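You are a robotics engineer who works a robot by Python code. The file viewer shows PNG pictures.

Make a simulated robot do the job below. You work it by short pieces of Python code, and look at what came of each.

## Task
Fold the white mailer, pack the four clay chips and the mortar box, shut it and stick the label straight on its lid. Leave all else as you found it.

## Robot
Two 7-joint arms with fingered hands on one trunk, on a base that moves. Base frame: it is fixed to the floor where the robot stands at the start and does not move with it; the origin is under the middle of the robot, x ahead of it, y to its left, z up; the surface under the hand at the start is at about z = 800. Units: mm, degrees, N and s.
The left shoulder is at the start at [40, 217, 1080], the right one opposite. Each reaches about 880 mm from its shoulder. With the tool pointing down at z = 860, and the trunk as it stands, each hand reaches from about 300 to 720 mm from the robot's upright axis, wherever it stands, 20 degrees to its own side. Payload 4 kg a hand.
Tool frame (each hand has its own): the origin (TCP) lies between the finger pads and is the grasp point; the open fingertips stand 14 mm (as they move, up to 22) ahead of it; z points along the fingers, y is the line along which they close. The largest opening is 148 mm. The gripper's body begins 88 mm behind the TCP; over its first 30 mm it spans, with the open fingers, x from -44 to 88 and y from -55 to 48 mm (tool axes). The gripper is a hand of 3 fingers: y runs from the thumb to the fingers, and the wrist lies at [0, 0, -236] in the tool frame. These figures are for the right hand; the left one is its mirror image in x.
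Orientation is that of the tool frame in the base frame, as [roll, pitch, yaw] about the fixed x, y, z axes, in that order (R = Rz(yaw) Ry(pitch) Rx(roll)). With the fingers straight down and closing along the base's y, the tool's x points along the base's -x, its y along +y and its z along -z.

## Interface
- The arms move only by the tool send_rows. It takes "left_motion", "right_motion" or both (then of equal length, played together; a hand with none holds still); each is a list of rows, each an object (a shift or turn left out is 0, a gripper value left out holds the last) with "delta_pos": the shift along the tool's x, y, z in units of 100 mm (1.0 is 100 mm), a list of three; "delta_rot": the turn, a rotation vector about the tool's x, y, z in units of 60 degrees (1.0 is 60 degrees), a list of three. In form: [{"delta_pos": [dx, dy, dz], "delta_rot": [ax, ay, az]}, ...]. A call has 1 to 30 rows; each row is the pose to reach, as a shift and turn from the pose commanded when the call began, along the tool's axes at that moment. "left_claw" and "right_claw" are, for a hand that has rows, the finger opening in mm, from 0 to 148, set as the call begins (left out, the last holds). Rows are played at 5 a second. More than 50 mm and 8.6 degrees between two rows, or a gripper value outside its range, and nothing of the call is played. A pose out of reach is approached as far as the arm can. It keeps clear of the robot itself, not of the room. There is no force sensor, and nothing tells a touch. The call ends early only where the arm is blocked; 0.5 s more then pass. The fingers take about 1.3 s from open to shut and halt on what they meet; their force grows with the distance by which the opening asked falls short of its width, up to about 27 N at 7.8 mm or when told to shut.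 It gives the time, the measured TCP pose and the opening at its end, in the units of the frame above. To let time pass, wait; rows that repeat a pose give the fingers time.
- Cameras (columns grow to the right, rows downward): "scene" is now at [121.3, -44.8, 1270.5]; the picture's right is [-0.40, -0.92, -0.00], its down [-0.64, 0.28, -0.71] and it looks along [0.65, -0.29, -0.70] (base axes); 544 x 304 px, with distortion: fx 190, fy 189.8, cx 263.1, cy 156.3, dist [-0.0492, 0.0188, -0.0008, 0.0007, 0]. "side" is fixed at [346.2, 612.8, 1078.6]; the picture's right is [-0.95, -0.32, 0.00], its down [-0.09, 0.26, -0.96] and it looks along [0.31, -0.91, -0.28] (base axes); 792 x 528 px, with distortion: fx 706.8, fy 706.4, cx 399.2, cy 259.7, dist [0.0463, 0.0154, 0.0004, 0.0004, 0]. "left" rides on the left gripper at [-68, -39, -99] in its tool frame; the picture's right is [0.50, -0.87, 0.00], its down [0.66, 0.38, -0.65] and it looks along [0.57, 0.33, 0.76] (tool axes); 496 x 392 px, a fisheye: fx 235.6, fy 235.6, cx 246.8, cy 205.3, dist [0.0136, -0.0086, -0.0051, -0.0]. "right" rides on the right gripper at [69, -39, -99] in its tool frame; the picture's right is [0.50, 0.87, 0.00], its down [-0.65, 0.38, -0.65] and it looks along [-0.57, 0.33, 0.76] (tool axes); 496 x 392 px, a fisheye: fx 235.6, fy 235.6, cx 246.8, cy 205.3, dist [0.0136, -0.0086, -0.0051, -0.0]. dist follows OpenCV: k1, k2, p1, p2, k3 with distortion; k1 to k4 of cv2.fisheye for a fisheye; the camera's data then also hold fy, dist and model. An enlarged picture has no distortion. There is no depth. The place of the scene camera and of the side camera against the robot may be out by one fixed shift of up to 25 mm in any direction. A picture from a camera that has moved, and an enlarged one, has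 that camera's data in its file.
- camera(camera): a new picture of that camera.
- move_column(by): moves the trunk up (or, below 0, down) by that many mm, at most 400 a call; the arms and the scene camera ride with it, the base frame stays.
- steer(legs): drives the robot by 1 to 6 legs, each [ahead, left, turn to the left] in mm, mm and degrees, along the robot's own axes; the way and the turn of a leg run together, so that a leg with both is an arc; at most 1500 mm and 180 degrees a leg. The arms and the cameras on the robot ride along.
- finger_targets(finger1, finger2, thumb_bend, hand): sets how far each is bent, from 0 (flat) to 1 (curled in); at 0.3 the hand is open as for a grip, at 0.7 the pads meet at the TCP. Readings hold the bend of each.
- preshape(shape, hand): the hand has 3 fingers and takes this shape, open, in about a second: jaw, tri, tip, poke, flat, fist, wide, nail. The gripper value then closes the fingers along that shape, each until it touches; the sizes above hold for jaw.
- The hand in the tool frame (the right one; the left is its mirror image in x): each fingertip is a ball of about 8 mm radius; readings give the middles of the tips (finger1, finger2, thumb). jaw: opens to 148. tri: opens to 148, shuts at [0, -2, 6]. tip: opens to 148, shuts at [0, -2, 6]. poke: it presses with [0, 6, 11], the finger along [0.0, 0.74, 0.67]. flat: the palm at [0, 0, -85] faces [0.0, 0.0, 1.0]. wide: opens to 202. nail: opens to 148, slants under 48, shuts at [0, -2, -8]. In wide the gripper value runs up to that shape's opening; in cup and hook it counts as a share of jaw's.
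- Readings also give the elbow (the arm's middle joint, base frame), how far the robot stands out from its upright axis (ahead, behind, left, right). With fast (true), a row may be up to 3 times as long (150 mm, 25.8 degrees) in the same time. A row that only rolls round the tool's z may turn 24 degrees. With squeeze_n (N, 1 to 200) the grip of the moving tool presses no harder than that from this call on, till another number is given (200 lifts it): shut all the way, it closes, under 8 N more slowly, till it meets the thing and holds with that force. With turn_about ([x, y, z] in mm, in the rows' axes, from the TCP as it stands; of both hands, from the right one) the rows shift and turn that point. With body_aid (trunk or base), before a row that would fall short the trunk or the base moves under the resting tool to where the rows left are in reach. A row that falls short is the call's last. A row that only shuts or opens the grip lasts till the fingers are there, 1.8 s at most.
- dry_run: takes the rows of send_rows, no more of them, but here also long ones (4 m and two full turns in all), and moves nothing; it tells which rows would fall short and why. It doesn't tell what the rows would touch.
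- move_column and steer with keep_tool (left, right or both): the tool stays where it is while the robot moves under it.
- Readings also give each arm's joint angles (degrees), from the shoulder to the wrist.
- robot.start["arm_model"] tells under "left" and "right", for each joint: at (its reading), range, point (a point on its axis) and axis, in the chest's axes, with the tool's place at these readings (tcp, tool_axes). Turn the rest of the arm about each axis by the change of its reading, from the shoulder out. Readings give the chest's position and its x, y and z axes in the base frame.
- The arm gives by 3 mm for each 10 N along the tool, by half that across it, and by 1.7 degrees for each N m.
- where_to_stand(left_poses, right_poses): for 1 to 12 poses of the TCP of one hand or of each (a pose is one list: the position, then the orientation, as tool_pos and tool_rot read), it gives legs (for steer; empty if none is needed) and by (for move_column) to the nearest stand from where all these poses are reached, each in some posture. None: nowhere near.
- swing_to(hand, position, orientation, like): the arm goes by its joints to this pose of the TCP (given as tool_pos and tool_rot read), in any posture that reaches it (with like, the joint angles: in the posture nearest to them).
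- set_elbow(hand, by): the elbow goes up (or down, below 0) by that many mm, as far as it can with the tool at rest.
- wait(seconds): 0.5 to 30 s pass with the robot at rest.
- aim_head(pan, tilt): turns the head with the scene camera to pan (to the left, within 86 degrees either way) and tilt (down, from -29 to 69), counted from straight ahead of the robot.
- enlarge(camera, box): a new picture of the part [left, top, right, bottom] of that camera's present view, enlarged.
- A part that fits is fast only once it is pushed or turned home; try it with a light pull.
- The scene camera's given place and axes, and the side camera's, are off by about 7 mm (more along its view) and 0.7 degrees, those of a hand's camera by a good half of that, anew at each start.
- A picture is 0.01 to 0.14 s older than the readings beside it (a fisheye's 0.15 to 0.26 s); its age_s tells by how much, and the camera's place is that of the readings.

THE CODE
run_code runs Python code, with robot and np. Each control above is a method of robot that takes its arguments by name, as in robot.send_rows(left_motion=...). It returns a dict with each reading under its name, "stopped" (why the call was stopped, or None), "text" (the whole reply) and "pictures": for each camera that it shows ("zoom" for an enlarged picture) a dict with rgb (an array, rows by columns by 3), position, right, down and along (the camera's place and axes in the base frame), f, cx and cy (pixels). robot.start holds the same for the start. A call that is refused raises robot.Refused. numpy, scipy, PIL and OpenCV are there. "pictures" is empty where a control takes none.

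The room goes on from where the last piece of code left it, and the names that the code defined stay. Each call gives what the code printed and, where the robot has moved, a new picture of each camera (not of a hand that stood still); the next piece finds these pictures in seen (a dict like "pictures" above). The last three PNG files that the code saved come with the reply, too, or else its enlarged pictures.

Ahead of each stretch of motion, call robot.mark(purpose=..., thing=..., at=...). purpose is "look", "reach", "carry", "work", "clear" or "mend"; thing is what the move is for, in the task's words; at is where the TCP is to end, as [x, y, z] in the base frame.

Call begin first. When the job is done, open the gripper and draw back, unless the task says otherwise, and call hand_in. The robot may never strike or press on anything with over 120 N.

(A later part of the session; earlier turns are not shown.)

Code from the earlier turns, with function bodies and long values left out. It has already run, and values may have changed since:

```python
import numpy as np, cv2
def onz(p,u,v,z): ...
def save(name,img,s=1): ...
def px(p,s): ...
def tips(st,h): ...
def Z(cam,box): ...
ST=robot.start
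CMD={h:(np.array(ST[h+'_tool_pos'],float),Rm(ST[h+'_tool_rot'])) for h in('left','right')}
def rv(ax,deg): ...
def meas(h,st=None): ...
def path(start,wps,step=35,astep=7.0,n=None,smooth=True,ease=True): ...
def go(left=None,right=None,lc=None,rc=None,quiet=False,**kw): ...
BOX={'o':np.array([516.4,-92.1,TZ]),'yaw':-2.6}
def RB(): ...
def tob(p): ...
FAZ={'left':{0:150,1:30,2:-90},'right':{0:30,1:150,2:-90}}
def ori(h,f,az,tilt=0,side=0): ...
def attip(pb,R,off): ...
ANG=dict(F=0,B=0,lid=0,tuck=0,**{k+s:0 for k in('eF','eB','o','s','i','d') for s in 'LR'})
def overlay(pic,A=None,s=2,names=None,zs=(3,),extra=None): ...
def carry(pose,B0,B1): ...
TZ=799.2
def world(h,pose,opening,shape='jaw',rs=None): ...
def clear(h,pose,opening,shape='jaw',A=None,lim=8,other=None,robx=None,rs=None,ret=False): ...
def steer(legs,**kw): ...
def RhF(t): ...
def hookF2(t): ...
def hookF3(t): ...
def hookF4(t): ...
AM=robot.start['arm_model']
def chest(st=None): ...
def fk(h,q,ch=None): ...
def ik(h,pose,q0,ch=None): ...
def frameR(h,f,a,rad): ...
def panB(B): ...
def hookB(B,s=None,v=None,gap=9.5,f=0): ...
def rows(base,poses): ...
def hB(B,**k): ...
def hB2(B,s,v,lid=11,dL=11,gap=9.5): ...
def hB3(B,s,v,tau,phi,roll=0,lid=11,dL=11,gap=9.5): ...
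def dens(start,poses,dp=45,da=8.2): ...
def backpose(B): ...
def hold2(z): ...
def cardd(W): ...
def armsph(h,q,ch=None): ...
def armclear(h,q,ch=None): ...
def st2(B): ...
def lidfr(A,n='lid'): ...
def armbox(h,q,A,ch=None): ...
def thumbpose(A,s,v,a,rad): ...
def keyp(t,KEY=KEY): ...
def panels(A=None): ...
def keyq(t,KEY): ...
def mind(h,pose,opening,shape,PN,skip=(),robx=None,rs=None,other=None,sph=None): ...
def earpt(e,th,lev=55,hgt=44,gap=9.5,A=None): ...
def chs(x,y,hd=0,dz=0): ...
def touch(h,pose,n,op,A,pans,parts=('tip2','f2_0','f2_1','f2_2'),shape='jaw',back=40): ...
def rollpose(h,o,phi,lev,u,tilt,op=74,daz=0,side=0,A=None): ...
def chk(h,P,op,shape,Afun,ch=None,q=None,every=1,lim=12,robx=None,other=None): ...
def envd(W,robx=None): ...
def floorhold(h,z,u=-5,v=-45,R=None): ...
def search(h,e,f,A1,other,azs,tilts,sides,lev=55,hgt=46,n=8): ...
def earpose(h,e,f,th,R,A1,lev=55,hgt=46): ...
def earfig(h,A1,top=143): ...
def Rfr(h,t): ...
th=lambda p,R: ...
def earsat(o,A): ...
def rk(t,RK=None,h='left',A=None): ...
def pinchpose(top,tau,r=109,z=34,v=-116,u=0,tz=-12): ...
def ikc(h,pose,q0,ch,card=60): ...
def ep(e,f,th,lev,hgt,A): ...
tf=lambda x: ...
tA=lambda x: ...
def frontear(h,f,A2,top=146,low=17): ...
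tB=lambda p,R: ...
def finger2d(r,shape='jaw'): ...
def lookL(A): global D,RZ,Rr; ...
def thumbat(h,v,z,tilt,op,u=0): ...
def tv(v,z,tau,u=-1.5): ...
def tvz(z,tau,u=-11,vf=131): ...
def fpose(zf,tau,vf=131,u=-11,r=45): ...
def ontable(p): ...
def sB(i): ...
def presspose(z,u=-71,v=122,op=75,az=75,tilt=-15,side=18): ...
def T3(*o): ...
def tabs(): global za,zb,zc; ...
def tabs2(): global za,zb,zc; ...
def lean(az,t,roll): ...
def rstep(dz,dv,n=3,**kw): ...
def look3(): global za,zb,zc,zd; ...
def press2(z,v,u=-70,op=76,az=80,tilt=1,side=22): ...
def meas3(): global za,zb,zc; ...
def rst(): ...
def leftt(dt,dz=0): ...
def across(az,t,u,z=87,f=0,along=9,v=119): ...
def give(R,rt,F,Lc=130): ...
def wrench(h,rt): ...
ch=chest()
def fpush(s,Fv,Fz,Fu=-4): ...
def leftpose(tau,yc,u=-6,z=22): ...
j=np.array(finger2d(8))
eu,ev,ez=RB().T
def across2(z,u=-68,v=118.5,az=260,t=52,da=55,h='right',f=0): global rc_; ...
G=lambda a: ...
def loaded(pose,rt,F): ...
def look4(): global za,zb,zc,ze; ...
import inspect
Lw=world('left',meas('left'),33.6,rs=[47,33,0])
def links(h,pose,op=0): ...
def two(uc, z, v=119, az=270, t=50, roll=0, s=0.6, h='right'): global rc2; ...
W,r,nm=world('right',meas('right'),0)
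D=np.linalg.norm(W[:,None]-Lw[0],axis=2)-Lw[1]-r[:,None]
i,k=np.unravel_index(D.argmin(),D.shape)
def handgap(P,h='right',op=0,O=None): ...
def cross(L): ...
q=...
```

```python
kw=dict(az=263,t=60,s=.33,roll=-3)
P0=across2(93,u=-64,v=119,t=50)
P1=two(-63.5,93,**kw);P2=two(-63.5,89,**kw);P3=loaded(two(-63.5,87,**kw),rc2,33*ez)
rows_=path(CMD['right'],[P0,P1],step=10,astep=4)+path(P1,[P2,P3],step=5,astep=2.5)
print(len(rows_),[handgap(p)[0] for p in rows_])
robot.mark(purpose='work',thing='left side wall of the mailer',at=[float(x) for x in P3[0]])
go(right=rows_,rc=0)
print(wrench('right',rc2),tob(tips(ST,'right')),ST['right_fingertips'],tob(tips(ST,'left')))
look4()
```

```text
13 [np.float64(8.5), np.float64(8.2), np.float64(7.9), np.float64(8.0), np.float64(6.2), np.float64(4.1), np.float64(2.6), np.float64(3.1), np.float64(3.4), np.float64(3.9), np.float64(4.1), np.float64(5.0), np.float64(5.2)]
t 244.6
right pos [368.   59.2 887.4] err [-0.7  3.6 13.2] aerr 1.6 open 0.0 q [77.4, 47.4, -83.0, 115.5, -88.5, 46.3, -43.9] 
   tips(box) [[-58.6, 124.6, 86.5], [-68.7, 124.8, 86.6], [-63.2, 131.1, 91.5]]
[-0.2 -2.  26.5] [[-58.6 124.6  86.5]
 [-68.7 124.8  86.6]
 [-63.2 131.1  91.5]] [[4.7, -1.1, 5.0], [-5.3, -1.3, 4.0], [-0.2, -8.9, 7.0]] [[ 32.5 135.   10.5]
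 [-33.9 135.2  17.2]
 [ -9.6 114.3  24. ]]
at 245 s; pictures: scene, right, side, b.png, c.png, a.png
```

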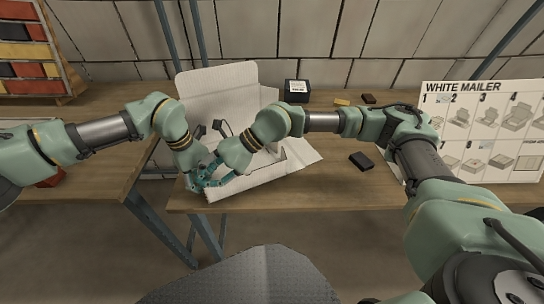

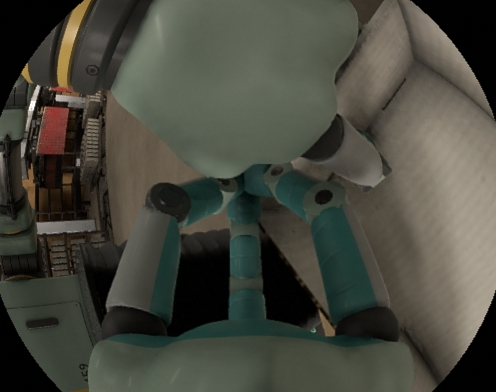

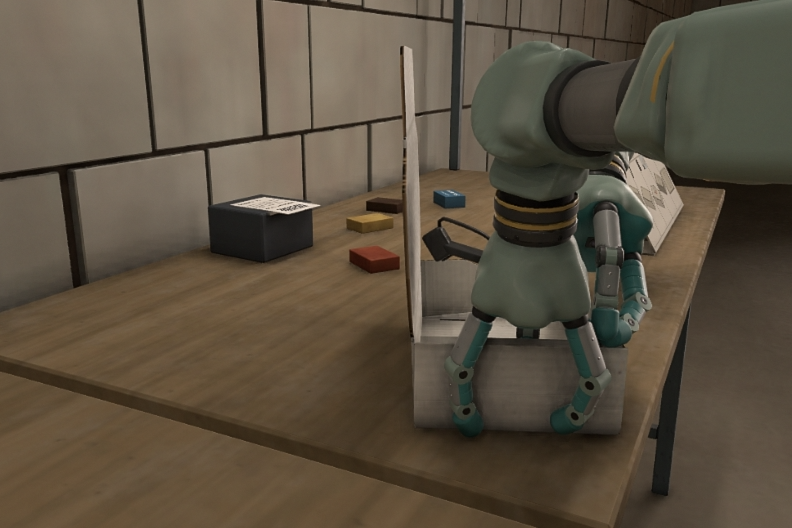

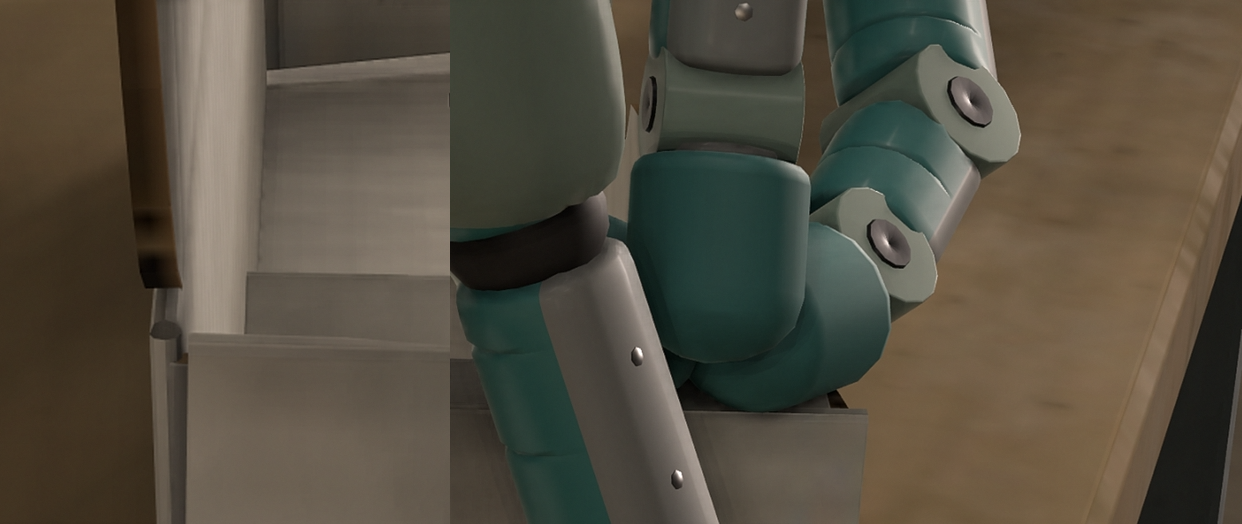

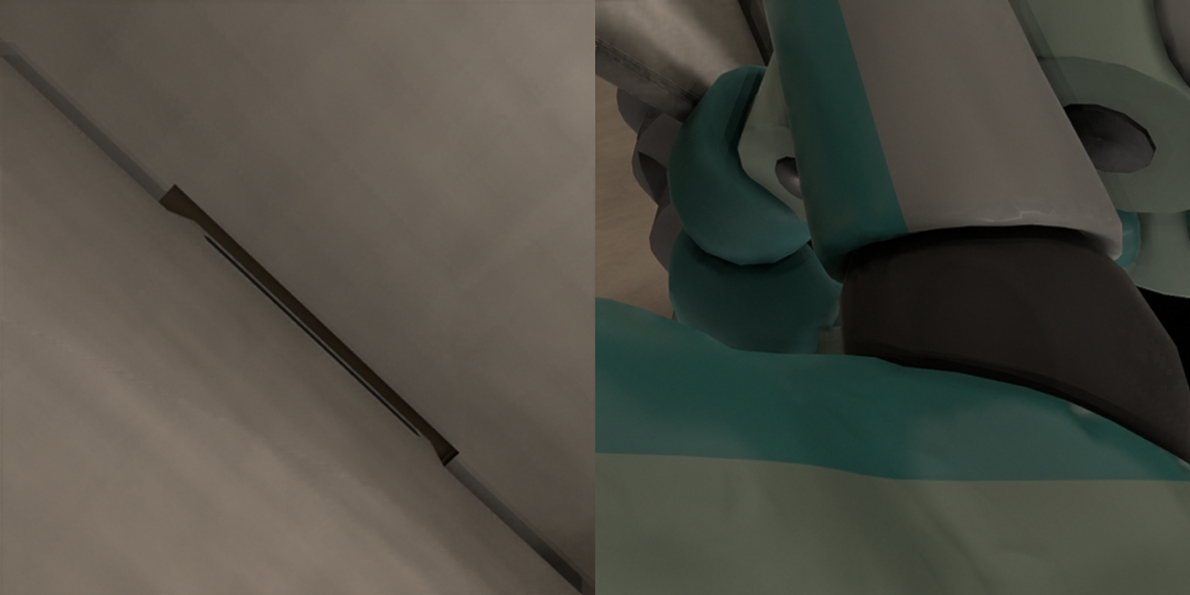

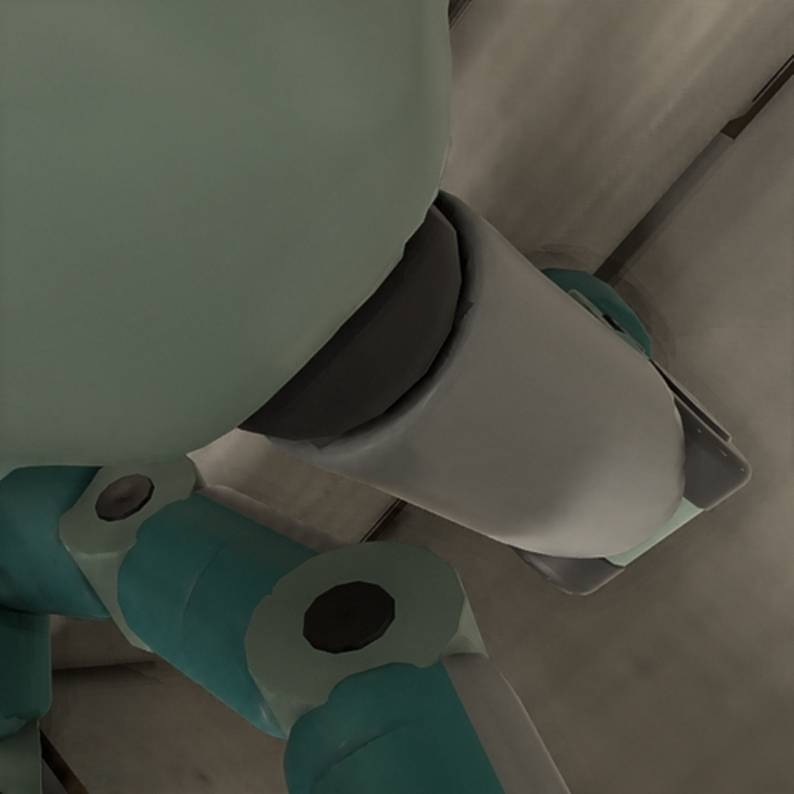

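```python
P4=loaded(two(-63.5,83,**kw),rc2,52*ez)
robot.mark(purpose='work',thing='left side wall of the mailer',at=[float(x) for x in P4[0]])
go(right=path(CMD['right'],[P4],step=4,astep=1.5))
print(wrench('right',rc2),tob(tips(ST,'right')),ST['right_fingertips'],tob(tips(ST,'left')))
look4()
```

```text
t 246.0
right pos [368.9  57.  883. ] err [-0.3  4.2 23.4] aerr 2.2 open 0.0 q [79.1, 46.8, -84.5, 115.2, -90.8, 48.3, -42.2] 
   tips(box) [[-58.1, 123.9, 85.3], [-68.2, 124.3, 86.6], [-62.1, 131.4, 88.4]]
[ -0.6 -10.5  51.7] [[-58.1 123.9  85.3]
 [-68.2 124.3  86.6]
 [-62.1 131.4  88.4]] [[5.0, -4.9, 4.3], [-5.0, -6.1, 2.8], [0.6, -11.9, 7.9]] [[ 34.7 133.5  11.3]
 [-34.5 135.6  17.1]
 [ -9.8 114.7  23.9]]
at 246 s; pictures: scene, right, side, b.png, c.png, a.png
```

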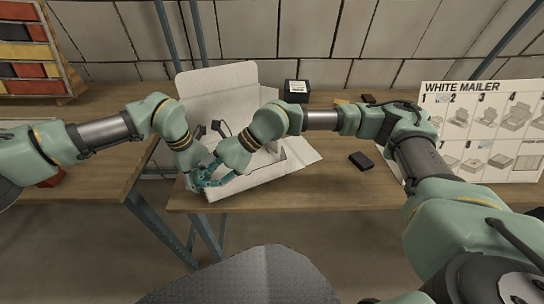

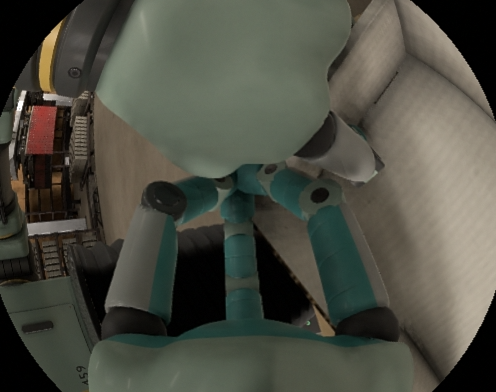

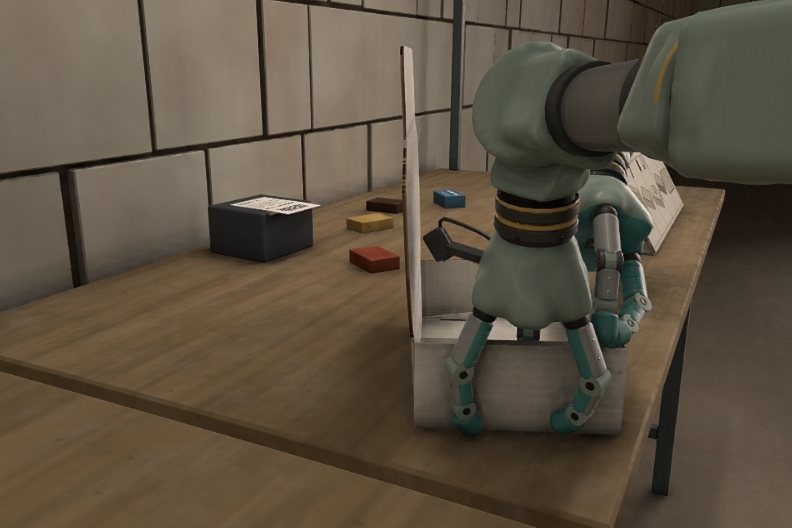

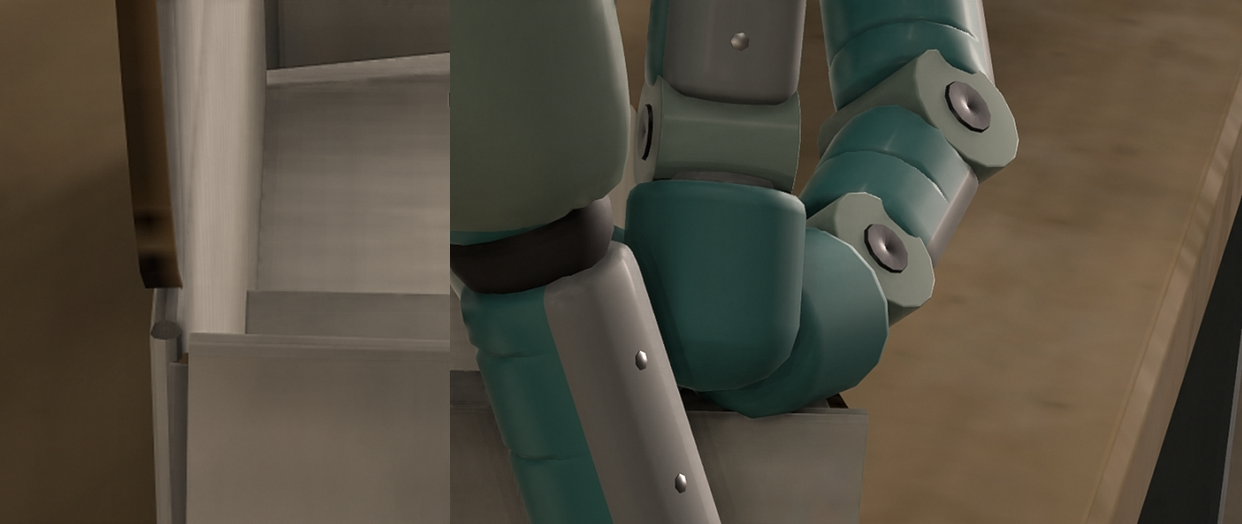

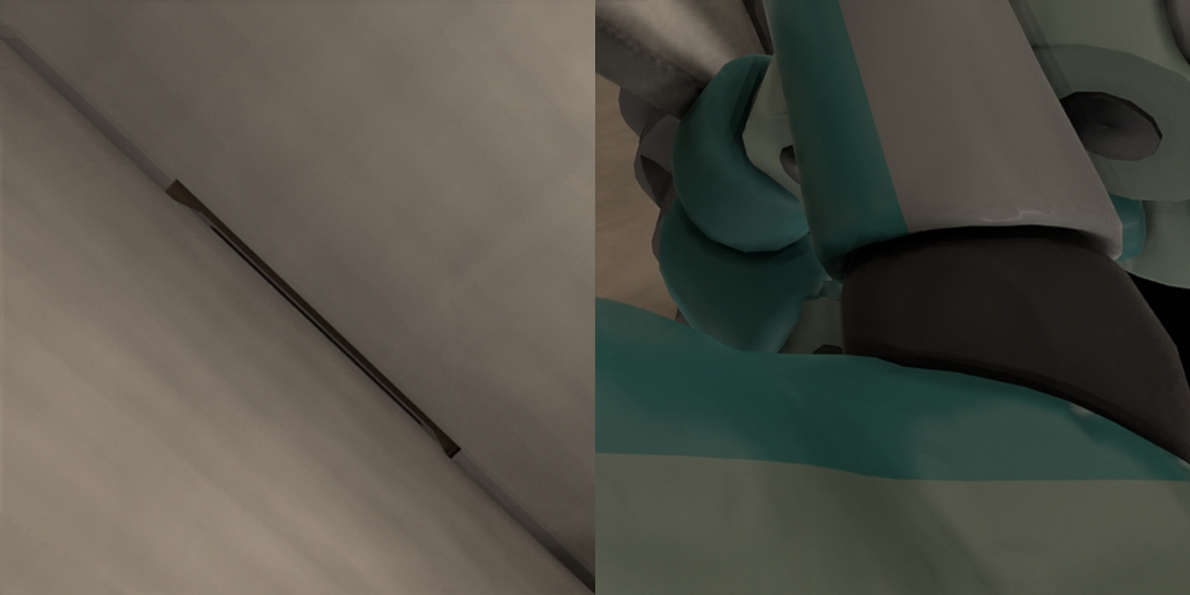

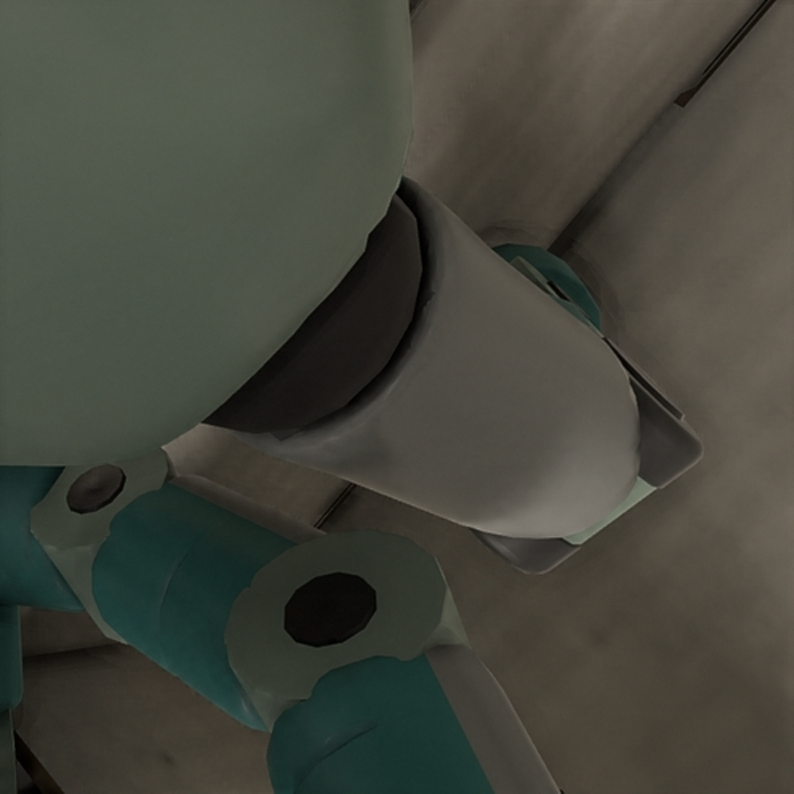

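```python
P5=loaded(two(-63.5,80.5,v=118,**kw),rc2,64*ez)
robot.mark(purpose='work',thing='left side wall of the mailer',at=[float(x) for x in P5[0]])
r=go(right=path(CMD['right'],[P5],step=4,astep=1.5))
print(r['text'][:300])
print(wrench('right',rc2),tob(tips(ST,'right')),ST['right_fingertips'],tob(tips(ST,'left')))
look4()
```

```text
t 247.2
right pos [370.6  55.2 880.1] err [ 0.8  5.1 29.7] aerr 2.9 open 0.0 q [79.9, 46.5, -85.3, 115.0, -92.0, 49.4, -41.8] 
   tips(box) [[-56.2, 121.8, 83.8], [-68.2, 123.6, 85.3], [-60.9, 131.7, 86.1]]
t: 247.2
left_tool_pos: [422.8, 69.9, 822.7]
left_tool_rot: [-170.4, 0.3, -172.6]
left_opening: 33.9
left_shape: fingers
left_bend: [0.48, 0.57, 0.74]
left_fingertips: [[-39.8, 27.7, 9.3], [28.1, 16.9, 5.2], [0.0, -0.5, 1.9]]
left_joint angles: [91.7, 11.7, -96.5, 83.9, -110.2, 89.7, -52.8]
left_elb
[  0.8 -14.9  68.1] [[-56.2 121.8  83.8]
 [-68.2 123.6  85.3]
 [-60.9 131.7  86.1]] [[5.9, -6.1, 3.5], [-6.0, -8.4, 2.6], [0.6, -14.2, 9.1]] [[ 35.4 133.1   9.9]
 [-33.3 134.7  15.4]
 [ -8.4 113.6  21.7]]
at 247 s; pictures: scene, right, side, b.png, c.png, a.png
```

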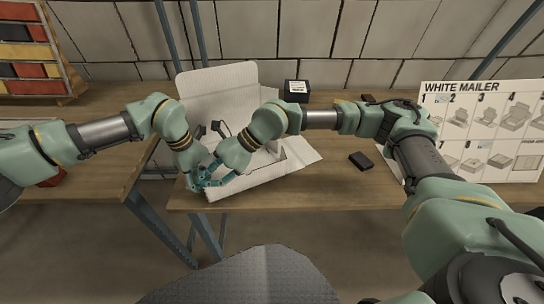

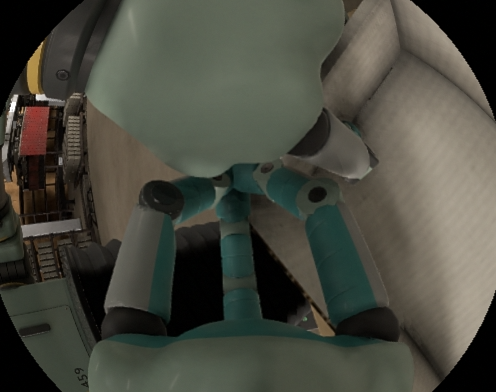

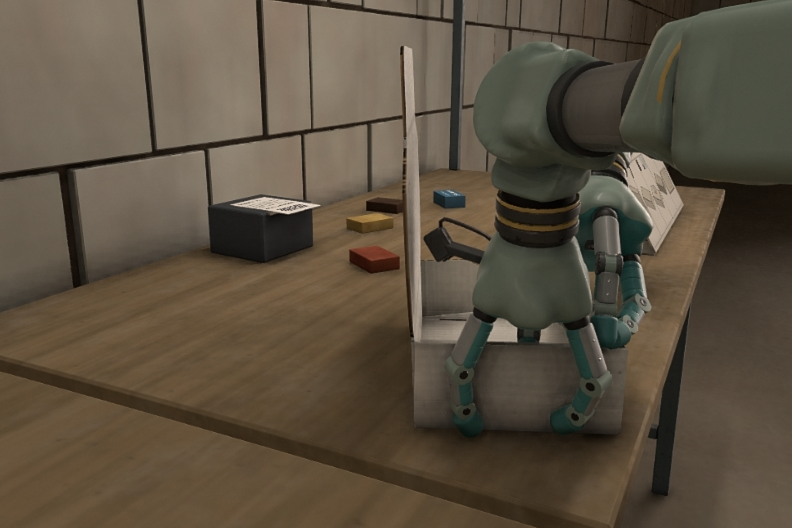

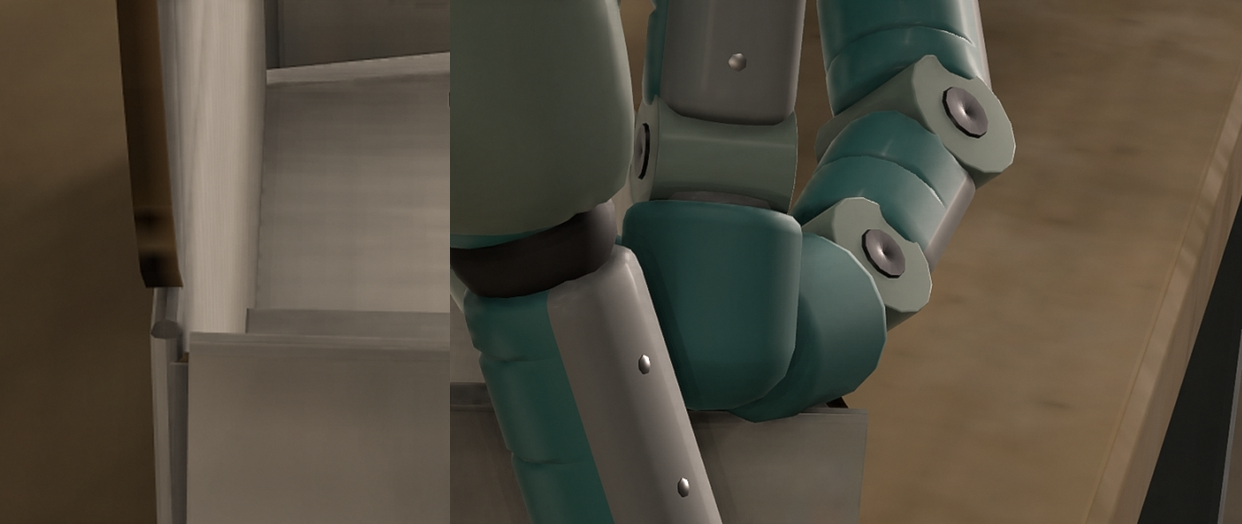

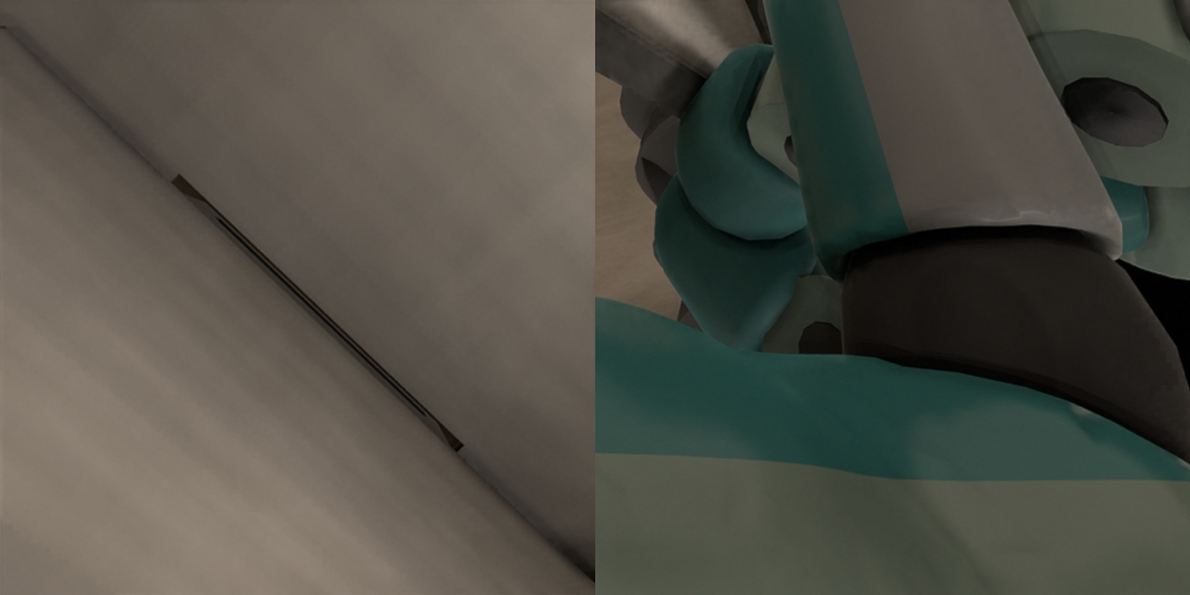

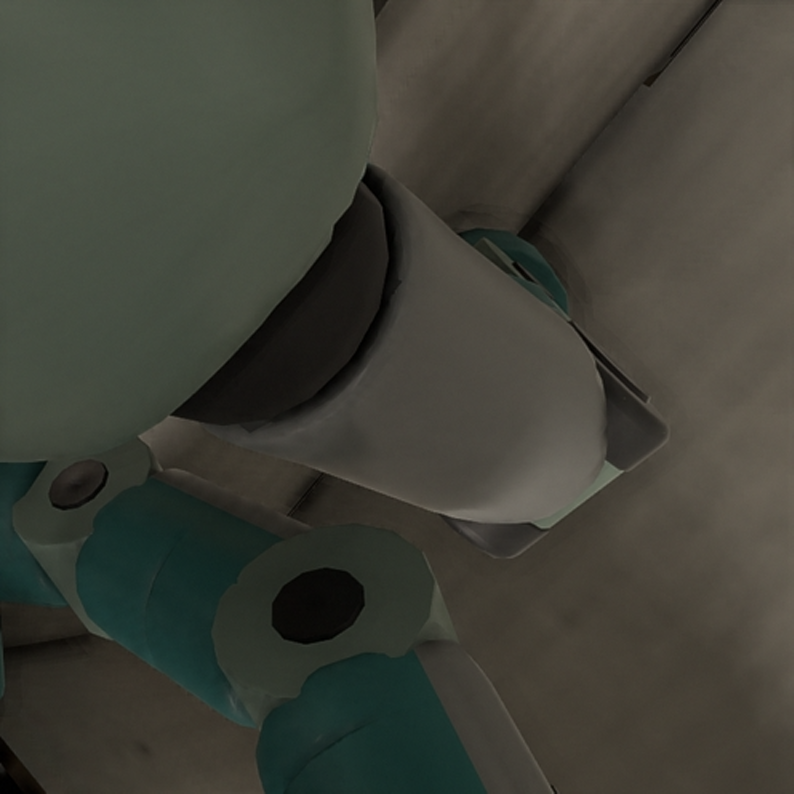

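```python
P6=two(-64,92,**kw);P7=two(-66,100,v=108,**kw)
robot.mark(purpose='clear',thing='left side wall of the mailer',at=[float(x) for x in P7[0]])
go(right=path(CMD['right'],[P6,P7],step=10,astep=4))
print(tob(tips(ST,'left')))
look4()
```

```text
t 249.3
right pos [368.   50.  908.2] err [-0.7  0.8  2.6] aerr 0.1 open 0.0 q [74.5, 50.3, -79.3, 116.2, -82.1, 44.6, -48.8] 
   tips(box) [[-61.1, 114.9, 105.4], [-71.1, 116.3, 105.7], [-66.3, 120.8, 112.3]]
[[ 34.7 133.8  10.1]
 [-33.6 134.9  15.5]
 [ -7.5 113.2  22.9]]
at 249 s; pictures: scene, right, side, b.png, c.png, a.png
```

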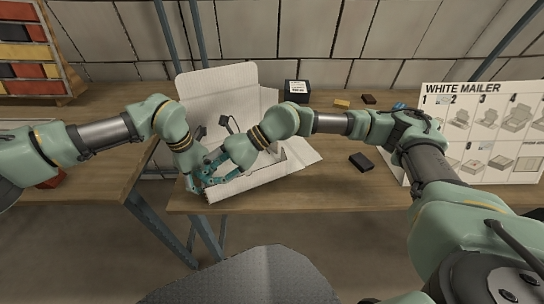

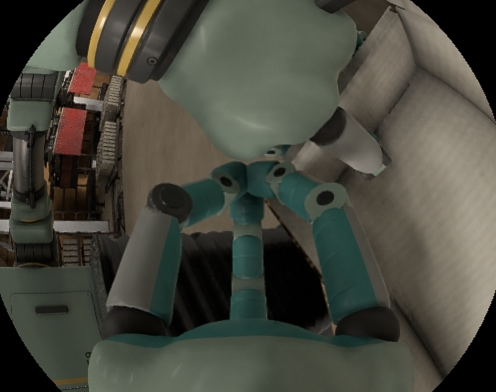

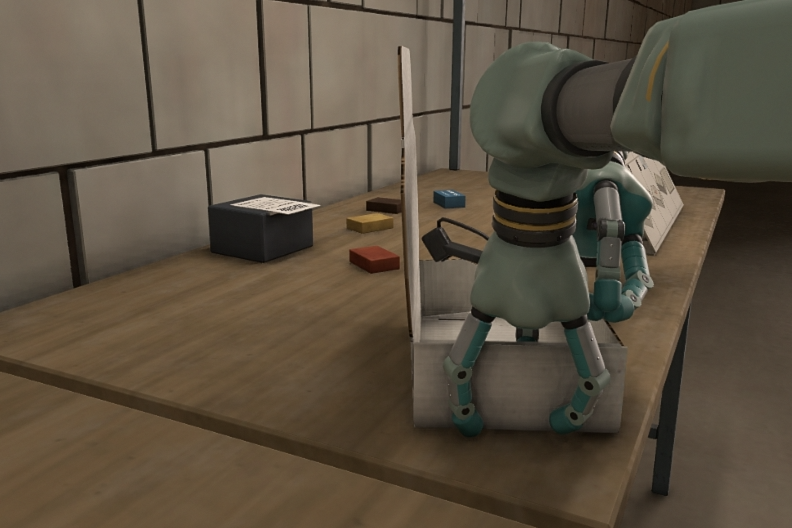

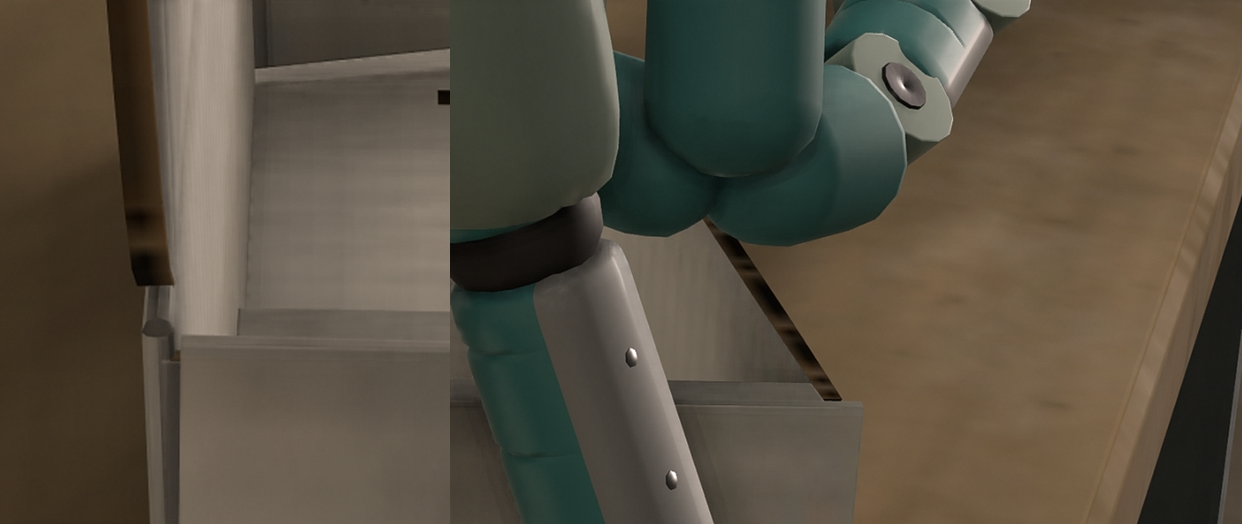

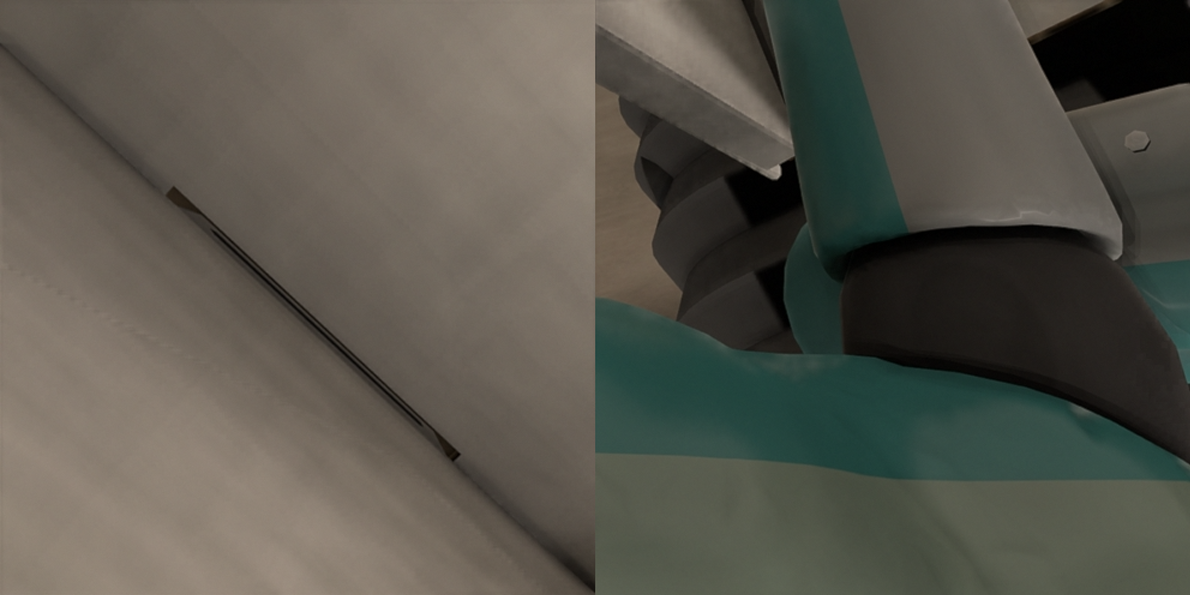

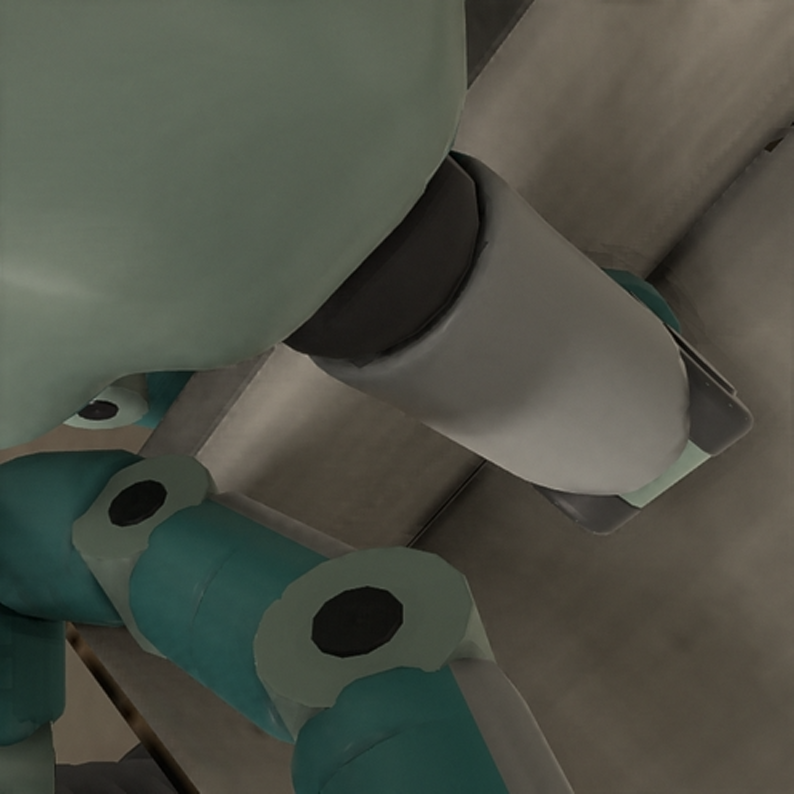

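```python
ANG.update(sL=90,iL=90)
for n,(T,p) in panels().items(): print(n,np.round(p,1).tolist())
zs=Z('scene',[170,55,330,215]);save('a.png',overlay(zs,ANG,s=2))
zt=Z('side',[400,240,640,400]);save('b.png',zt,1.3)
```

```text
base [[-81.0, -124.6], [81.0, -124.6], [81.0, 124.6], [-81.0, 124.6]]
F [[-81.0, -122.0], [-81.0, 122.0], [-153.3, 122.0], [-153.3, 11.0], [-143.0, 0.0], [-153.3, -11.0], [-153.3, -122.0]]
B [[81.0, -122.0], [81.0, 122.0], [152.0, 122.0], [152.0, -122.0]]
lid [[152.0, -114.0], [152.0, 114.0], [309.5, 114.0], [309.5, -114.0]]
tuck [[309.5, -108.5], [309.5, 108.5], [358.0, 108.5], [371.5, 103.0], [377.0, 90.0], [377.0, -90.0], [371.5, -103.0], [358.0, -108.5]]
eFL [[-84.0, 121.3], [-84.0, 194.0], [-88.0, 198.0], [-136.0, 198.0], [-148.0, 173.0], [-151.7, 121.3]]
eBL [[84.0, 121.3], [84.0, 194.0], [88.0, 198.0], [135.0, 198.0], [147.0, 173.0], [150.0, 121.3]]
oL [[-82.0, 124.6], [-82.0, 197.0], [82.0, 197.0], [82.0, 124.6]]
sL [[-78.5, 197.0], [-78.5, 203.5], [78.5, 203.5], [78.5, 197.0]]
iL [[-78.5, 203.5], [-75.5, 274.3], [75.5, 274.3], [78.5, 203.5]]
dL [[154.0, 113.5], [160.0, 130.0], [175.0, 147.0], [200.0, 165.0], [221.0, 177.0], [281.0, 177.0], [303.0, 113.5]]
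slotL0 [[26.0, 116.0], [59.5, 116.0], [59.5, 120.5], [26.0, 120.5]]
slotL1 [[-59.5, 116.0], [-26.0, 116.0], [-26.0, 120.5], [-59.5, 120.5]]
eFR [[-84.0, -121.3], [-84.0, -194.0], [-88.0, -198.0], [-136.0, -198.0], [-148.0, -173.0], [-151.7, -121.3]]
eBR [[84.0, -121.3], [84.0, -194.0], [88.0, -198.0], [135.0, -198.0], [147.0, -173.0], [150.0, -121.3]]
oR [[-82.0, -124.6], [-82.0, -197.0], [82.0, -197.0], [82.0, -124.6]]
sR [[-78.5, -197.0], [-78.5, -203.5], [78.5, -203.5], [78.5, -197.0]]
iR [[-78.5, -203.5], [-75.5, -274.3], [75.5, -274.3], [78.5, -203.5]]
dR [[154.0, -113.5], [160.0, -130.0], [175.0, -147.0], [200.0, -165.0], [221.0, -177.0], [281.0, -177.0], [303.0, -113.5]]
slotR0 [[26.0, -116.0], [59.5, -116.0], [59.5, -120.5], [26.0, -120.5]]
slotR1 [[-59.5, -116.0], [-26.0, -116.0], [-26.0, -120.5], [-59.5, -120.5]]
at 249 s; pictures: a.png, b.png
```

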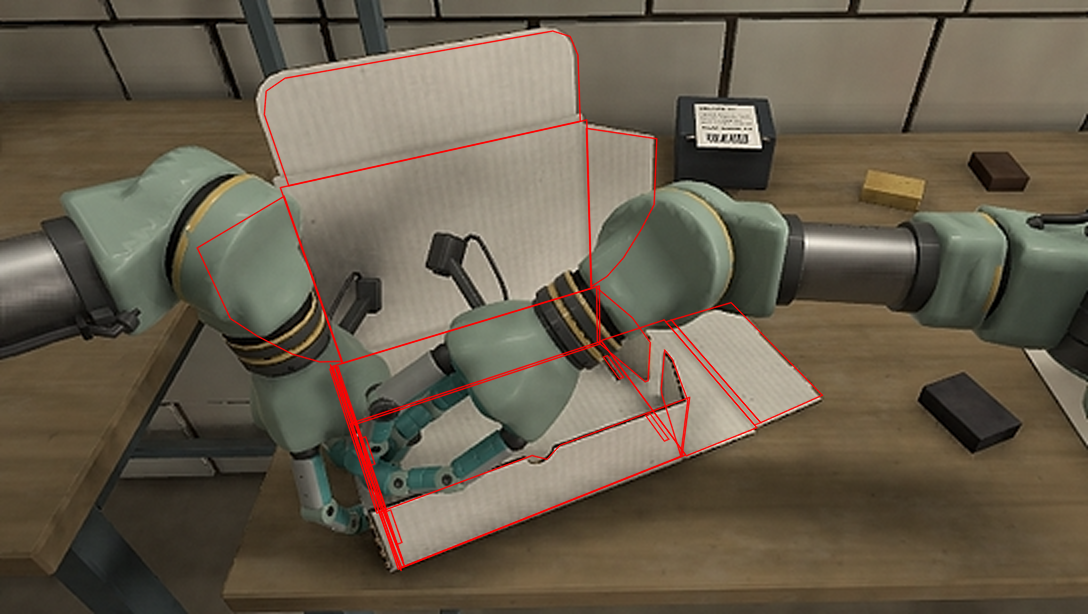

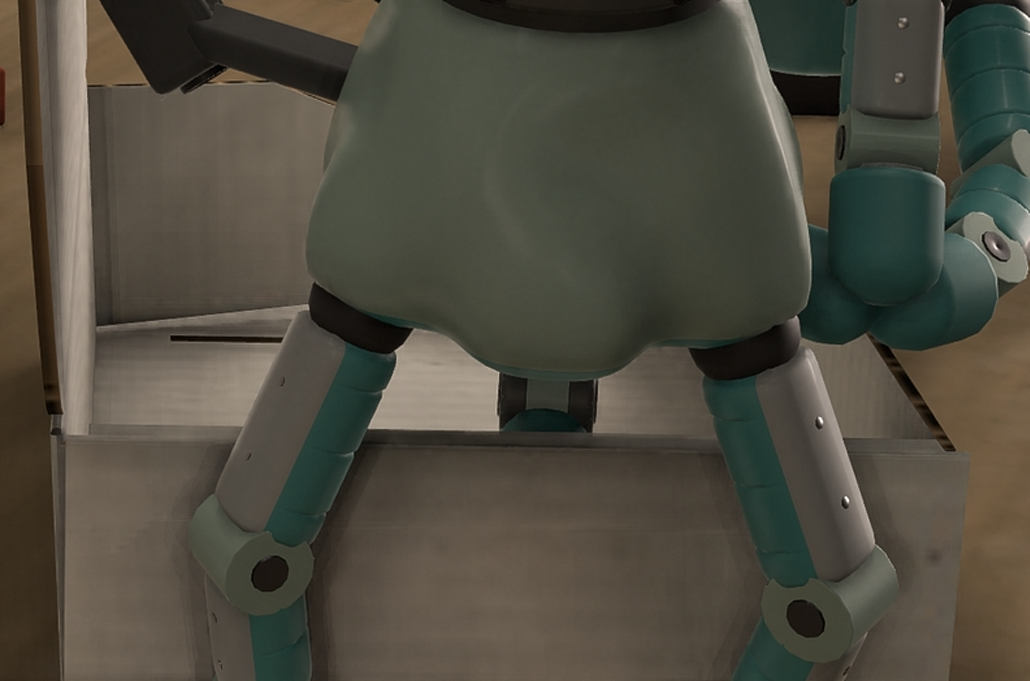

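```python
print(AM['left']['range'],AM['right']['range'],ST['left_joint angles'],ST['right_joint angles'],ST['chest position'])
B_now=dict(BOX)
KEYS=[(10,8,58,-20,72),(20,12,54,-20,65),(45,15,52,-15,54),(70,16,50,-11,43),(86,21,59,-11,35),(85,50,52,-11,24),(85,95,47,-11,18)]
def rightkeys(): 
    out=[rollpose('right',*k)[1] for k in KEYS]
    out.append(attip([-11,-131,18],ori('right',2,90,-10),[0,22.5,6]));return out
def lfloor(z=13,u=-14,v=-24,t=20,r=50,az=-90): return attip([u,v,z],ori('left',2,az,-t),[0,r/2,6])
def lpress(z=86,uc=-63.5,v=-119,az=97,t=60,roll=3): return two(uc,z,v=v,az=az,t=t,s=.33,roll=roll,h='left')
def evalcfg(c,yaw,rob,dz=0,verbose=False):
    BOX.update(o=np.array([c[0],c[1],TZ]),yaw=yaw);ch=chs(*rob,dz);res=[]
    try:
        for h,PS in(('right',rightkeys()),('left',[carry(CMD['left'],B_now,BOX),lfloor(),lfloor(t=36),lpress()])):
            q=np.array(ST[h+'_joint angles'],float);lim=np.array(AM[h]['range']);worst=1e9;em=0;cd=1e9;ot=1e9
            prev=CMD[h]
            for P in PS:
                for p in path(prev,[P],step=120,astep=25,n=None,ease=False)[::3]+[P]: q,e=ik(h,p,q,ch)
                prev=P;m=np.minimum(q-lim[:,0],lim[:,1]-q).min();ac=armclear(h,q,ch);worst=min(worst,m);em=max(em,e);cd=min(cd,ac['card']);ot=min(ot,ac['other'])
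                if verbose: print(h,q.round(),round(e,1),ac,armbox(h,q,ANG,ch))
            res.append((h,round(worst),round(em,1),cd,ot))
    finally: BOX.update(B_now)
    return res
import time;t0=time.time()
print(evalcfg((470,10),-20,(-80.2,-33.5,15),verbose=True),time.time()-t0)
print(evalcfg((470,10),-20,(-74,35,-18),verbose=True))
```

```text
[[-66.0, 170.0], [-23.0, 147.0], [-147.0, 147.0], [2.0, 144.0], [-164.0, 164.0], [-164.0, 164.0], [-172.0, 172.0]] [[-66.0, 170.0], [-23.0, 147.0], [-147.0, 147.0], [2.0, 144.0], [-164.0, 164.0], [-164.0, 164.0], [-172.0, 172.0]] [91.5, 11.9, -96.5, 84.6, -110.3, 89.5, -52.2] [74.5, 50.3, -79.3, 116.2, -82.1, 44.6, -48.8] [-76.4, -32.2, 1080.5]
right [  26.   89.  -76.  112.   14.   38. -160.] 0.0 {'card': 26, 'other': 577, 'table': -6} (180, 'iR')
right [  25.   94.  -68.  119.    3.   26. -138.] 0.0 {'card': 54, 'other': 577, 'table': 50} (183, 'iR')
right [ -13.  107.  -20.  129.  -12.   14. -101.] 0.0 {'card': 115, 'other': 577, 'table': 148} (202, 'iR')
right [-26. 128.  -3. 131.  -3.   8. -90.] 0.0 {'card': 179, 'other': 565, 'table': 217} (163, 'dR')
right [-29. 143.   3. 128.   3.  10. -83.] 0.0 {'card': 238, 'other': 520, 'table': 257} (132, 'dR')
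right [-34. 147.  14. 123. -52.  21. -27.] 0.1 {'card': 276, 'other': 474, 'table': 271} (112, 'dR')
right [-44. 147.  25. 120. -73.  32. -10.] 0.0 {'card': 259, 'other': 429, 'table': 249} (80, 'tuck')
right [-58. 147.  38. 114. -89.  47.  -3.] 0.0 {'card': 212, 'other': 368, 'table': 205} (52, 'tuck')
left [  91.    0. -102.   43. -101.  100. -125.] 0.0 {'card': 641, 'other': 139, 'table': 200} (40, 'dL')
left [  87.   -2.  -93.   63. -101.   92.  -90.] 0.0 {'card': 531, 'other': 122, 'table': 194} (46, 'tuck')
left [  82.    2.  -86.   57.  -92.   93. -102.] 0.0 {'card': 590, 'other': 93, 'table': 168} (45, 'lid')
left [ 69.  11. -71.  84. -86.  76. -81.] 0.0 {'card': 595, 'other': 42, 'table': 138} (79, 'F')
[('right', 0, np.float64(0.1), 26, 368), ('left', 21, np.float64(0.0), 531, 42)] 1.5689647197723389
right [  47.   49.  -65.   83.  -57.   65. -110.] 0.0 {'card': 26, 'other': 611, 'table': -6} (180, 'iR')
right [ 55.  52. -69.  91. -64.  61. -95.] 0.0 {'card': 55, 'other': 611, 'table': 50} (183, 'iR')
right [ 70.  50. -75.  99. -78.  62. -71.] 0.0 {'card': 115, 'other': 611, 'table': 148} (202, 'iR')
right [ 82.  42. -81. 101. -90.  68. -54.] 0.0 {'card': 173, 'other': 565, 'table': 209} (163, 'dR')
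right [ 90.  33. -85.  99. -95.  74. -46.] 0.0 {'card': 195, 'other': 520, 'table': 229} (132, 'dR')
right [  96.   25.  -91.   95. -100.   81.  -42.] 0.0 {'card': 213, 'other': 474, 'table': 251} (112, 'dR')
right [  96.   19.  -95.   92. -103.   82.  -40.] 0.0 {'card': 214, 'other': 429, 'table': 246} (80, 'tuck')
right [  94.   11. -101.   86. -107.   84.  -39.] 0.0 {'card': 217, 'other': 368, 'table': 205} (52, 'tuck')
left [  93.   47. -101.   91. -106.   92.  -88.] 0.0 {'card': 641, 'other': 132, 'table': 200} (40, 'dL')
left [  87.   36.  -91.   98. -106.   83.  -57.] 0.0 {'card': 531, 'other': 103, 'table': 194} (46, 'tuck')
left [ 78.  43. -83.  96. -95.  75. -66.] 0.0 {'card': 590, 'other': 66, 'table': 168} (45, 'lid')
left [ 65.  47. -70. 115. -90.  50. -48.] 0.0 {'card': 595, 'other': 18, 'table': 149} (78, 'F')
[('right', 34, np.float64(0.0), 26, 368), ('left', 29, np.float64(0.0), 531, 18)]
at 249 s; pictures: none, as the robot has not moved
```

```python
zs=Z('scene',[0,0,200,230]);save('a.png',zs,1.5)
KEYS=[(10,8,58,-20,66),(20,12,54,-20,62),(45,15,52,-15,54),(70,16,50,-11,43),(86,21,59,-11,35),(85,50,52,-11,24),(85,95,47,-11,18)]
for c,yaw,rob in [((470,-10),-22,(-78,0,-10)),((470,-20),-25,(-78,-10,-10)),((470,-10),-22,(-80,-33,-10)),((470,-20),-25,(-80,-33,-15)),((465,-30),-28,(-80,-33,-15))]:
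    print(c,yaw,rob,evalcfg(c,yaw,rob))
```

```text
(470, -10) -22 (-78, 0, -10) [('right', 32, np.float64(0.0), 38, 385), ('left', 37, np.float64(0.0), 511, 16)]
(470, -20) -25 (-78, -10, -10) [('right', 28, np.float64(0.0), 56, 391), ('left', 39, np.float64(0.0), 501, 18)]
(470, -10) -22 (-80, -33, -10) [('right', 30, np.float64(0.0), 38, 385), ('left', 36, np.float64(0.0), 511, 30)]
(470, -20) -25 (-80, -33, -15) [('right', 30, np.float64(0.0), 56, 391), ('left', 33, np.float64(0.0), 501, 32)]
(465, -30) -28 (-80, -33, -15) [('right', 25, np.float64(0.0), 79, 398), ('left', 34, np.float64(0.0), 491, 30)]
at 249 s; pictures: a.png
```

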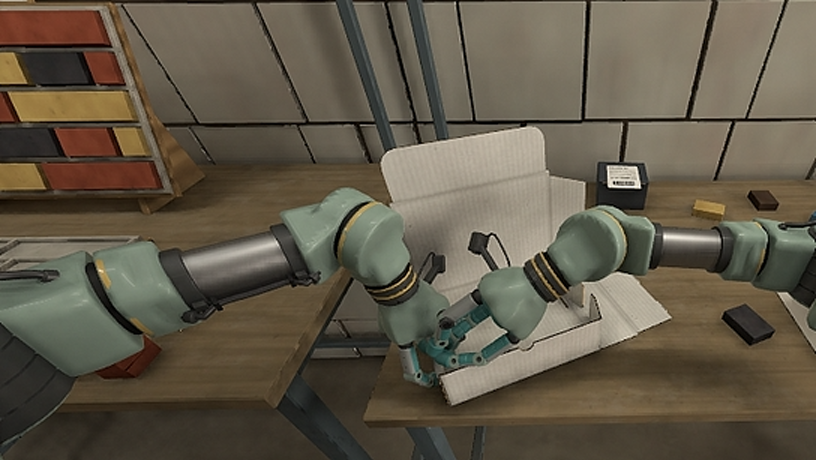

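```python
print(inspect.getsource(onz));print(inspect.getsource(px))
for p in [(130,378),(160,350),(100,375),(130,238),(0,238)]: print(p,onz(zs,px(p,1.5),881).round())
BOX.update(o=np.array([470,-20,TZ]),yaw=-25);ch=chs(-80,-33,-15)
q=np.array(ST['left_joint angles'],float);prev=CMD['left']
for P in [carry(CMD['left'],B_now,BOX),lfloor(),lfloor(t=36),lpress()]:
    for p in path(prev,[P],step=120,astep=25,ease=False)[::3]+[P]: q,e=ik('left',p,q,ch)
    prev=P;print(q.round(),np.round(fk('left',q,ch)[2][3]),np.round(fk('left',q,ch)[2][5]),armclear('left',q,ch))
BOX.update(B_now)
print(ST['left_elbow'] if 'left_elbow' in ST else [k for k in ST if 'elbow' in k],np.round(fk('left',np.array(ST['left_joint angles']),chest())[2][3]))
```

```text
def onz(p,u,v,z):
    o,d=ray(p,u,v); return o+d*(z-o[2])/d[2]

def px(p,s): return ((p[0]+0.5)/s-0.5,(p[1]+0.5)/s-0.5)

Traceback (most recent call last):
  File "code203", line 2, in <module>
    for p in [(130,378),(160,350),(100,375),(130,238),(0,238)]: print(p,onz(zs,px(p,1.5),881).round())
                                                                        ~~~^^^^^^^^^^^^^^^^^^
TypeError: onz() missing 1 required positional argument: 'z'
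at 249 s; pictures: none, as the robot has not moved
```

```python
for p in [(130,378),(160,350),(100,375),(130,238),(0,238)]: print(p,onz(zs,*px(p,1.5),881).round())
BOX.update(o=np.array([470,-20,TZ]),yaw=-25);ch=chs(-80,-33,-15)
q=np.array(ST['left_joint angles'],float);prev=CMD['left']
for P in [carry(CMD['left'],B_now,BOX),lfloor(),lfloor(t=36),lpress()]:
    for p in path(prev,[P],step=120,astep=25,ease=False)[::3]+[P]: q,e=ik('left',p,q,ch)
    prev=P;print(q.round(),np.round(fk('left',q,ch)[2][3]),np.round(fk('left',q,ch)[2][5]),armclear('left',q,ch))
BOX.update(B_now)
print([(k,ST[k]) for k in ST if 'elbow' in k],np.round(fk('left',np.array(ST['left_joint angles']),chest())[2][3]))
```

```text
(130, 378) [406. 456. 881.]
(160, 350) [451. 445. 881.]
(100, 375) [417. 497. 881.]
(130, 238) [758. 660. 881.]
(0, 238) [797. 904. 881.]
[  94.   45. -102.   84. -104.   93. -101.] [ 347.  320. 1095.] [ 536.  118. 1055.] {'card': 607, 'other': 135, 'table': 200}
[  88.   37.  -93.   96. -103.   85.  -69.] [ 365.  275. 1068.] [ 472.   18. 1048.] {'card': 501, 'other': 108, 'table': 194}
[ 80.  43. -85.  92. -90.  80. -81.] [ 348.  310. 1033.] [ 499.   75. 1022.] {'card': 559, 'other': 73, 'table': 168}
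[ 67.  49. -71. 111. -79.  57. -66.] [318. 348. 987.] [ 424.   91. 1009.] {'card': 570, 'other': 32, 'table': 150}
[('left_elbow', [241.6, 325.1, 1082.5]), ('right_elbow', [319.9, -421.0, 1017.8])] [ 241.  327. 1087.]
at 249 s; pictures: none, as the robot has not moved
```

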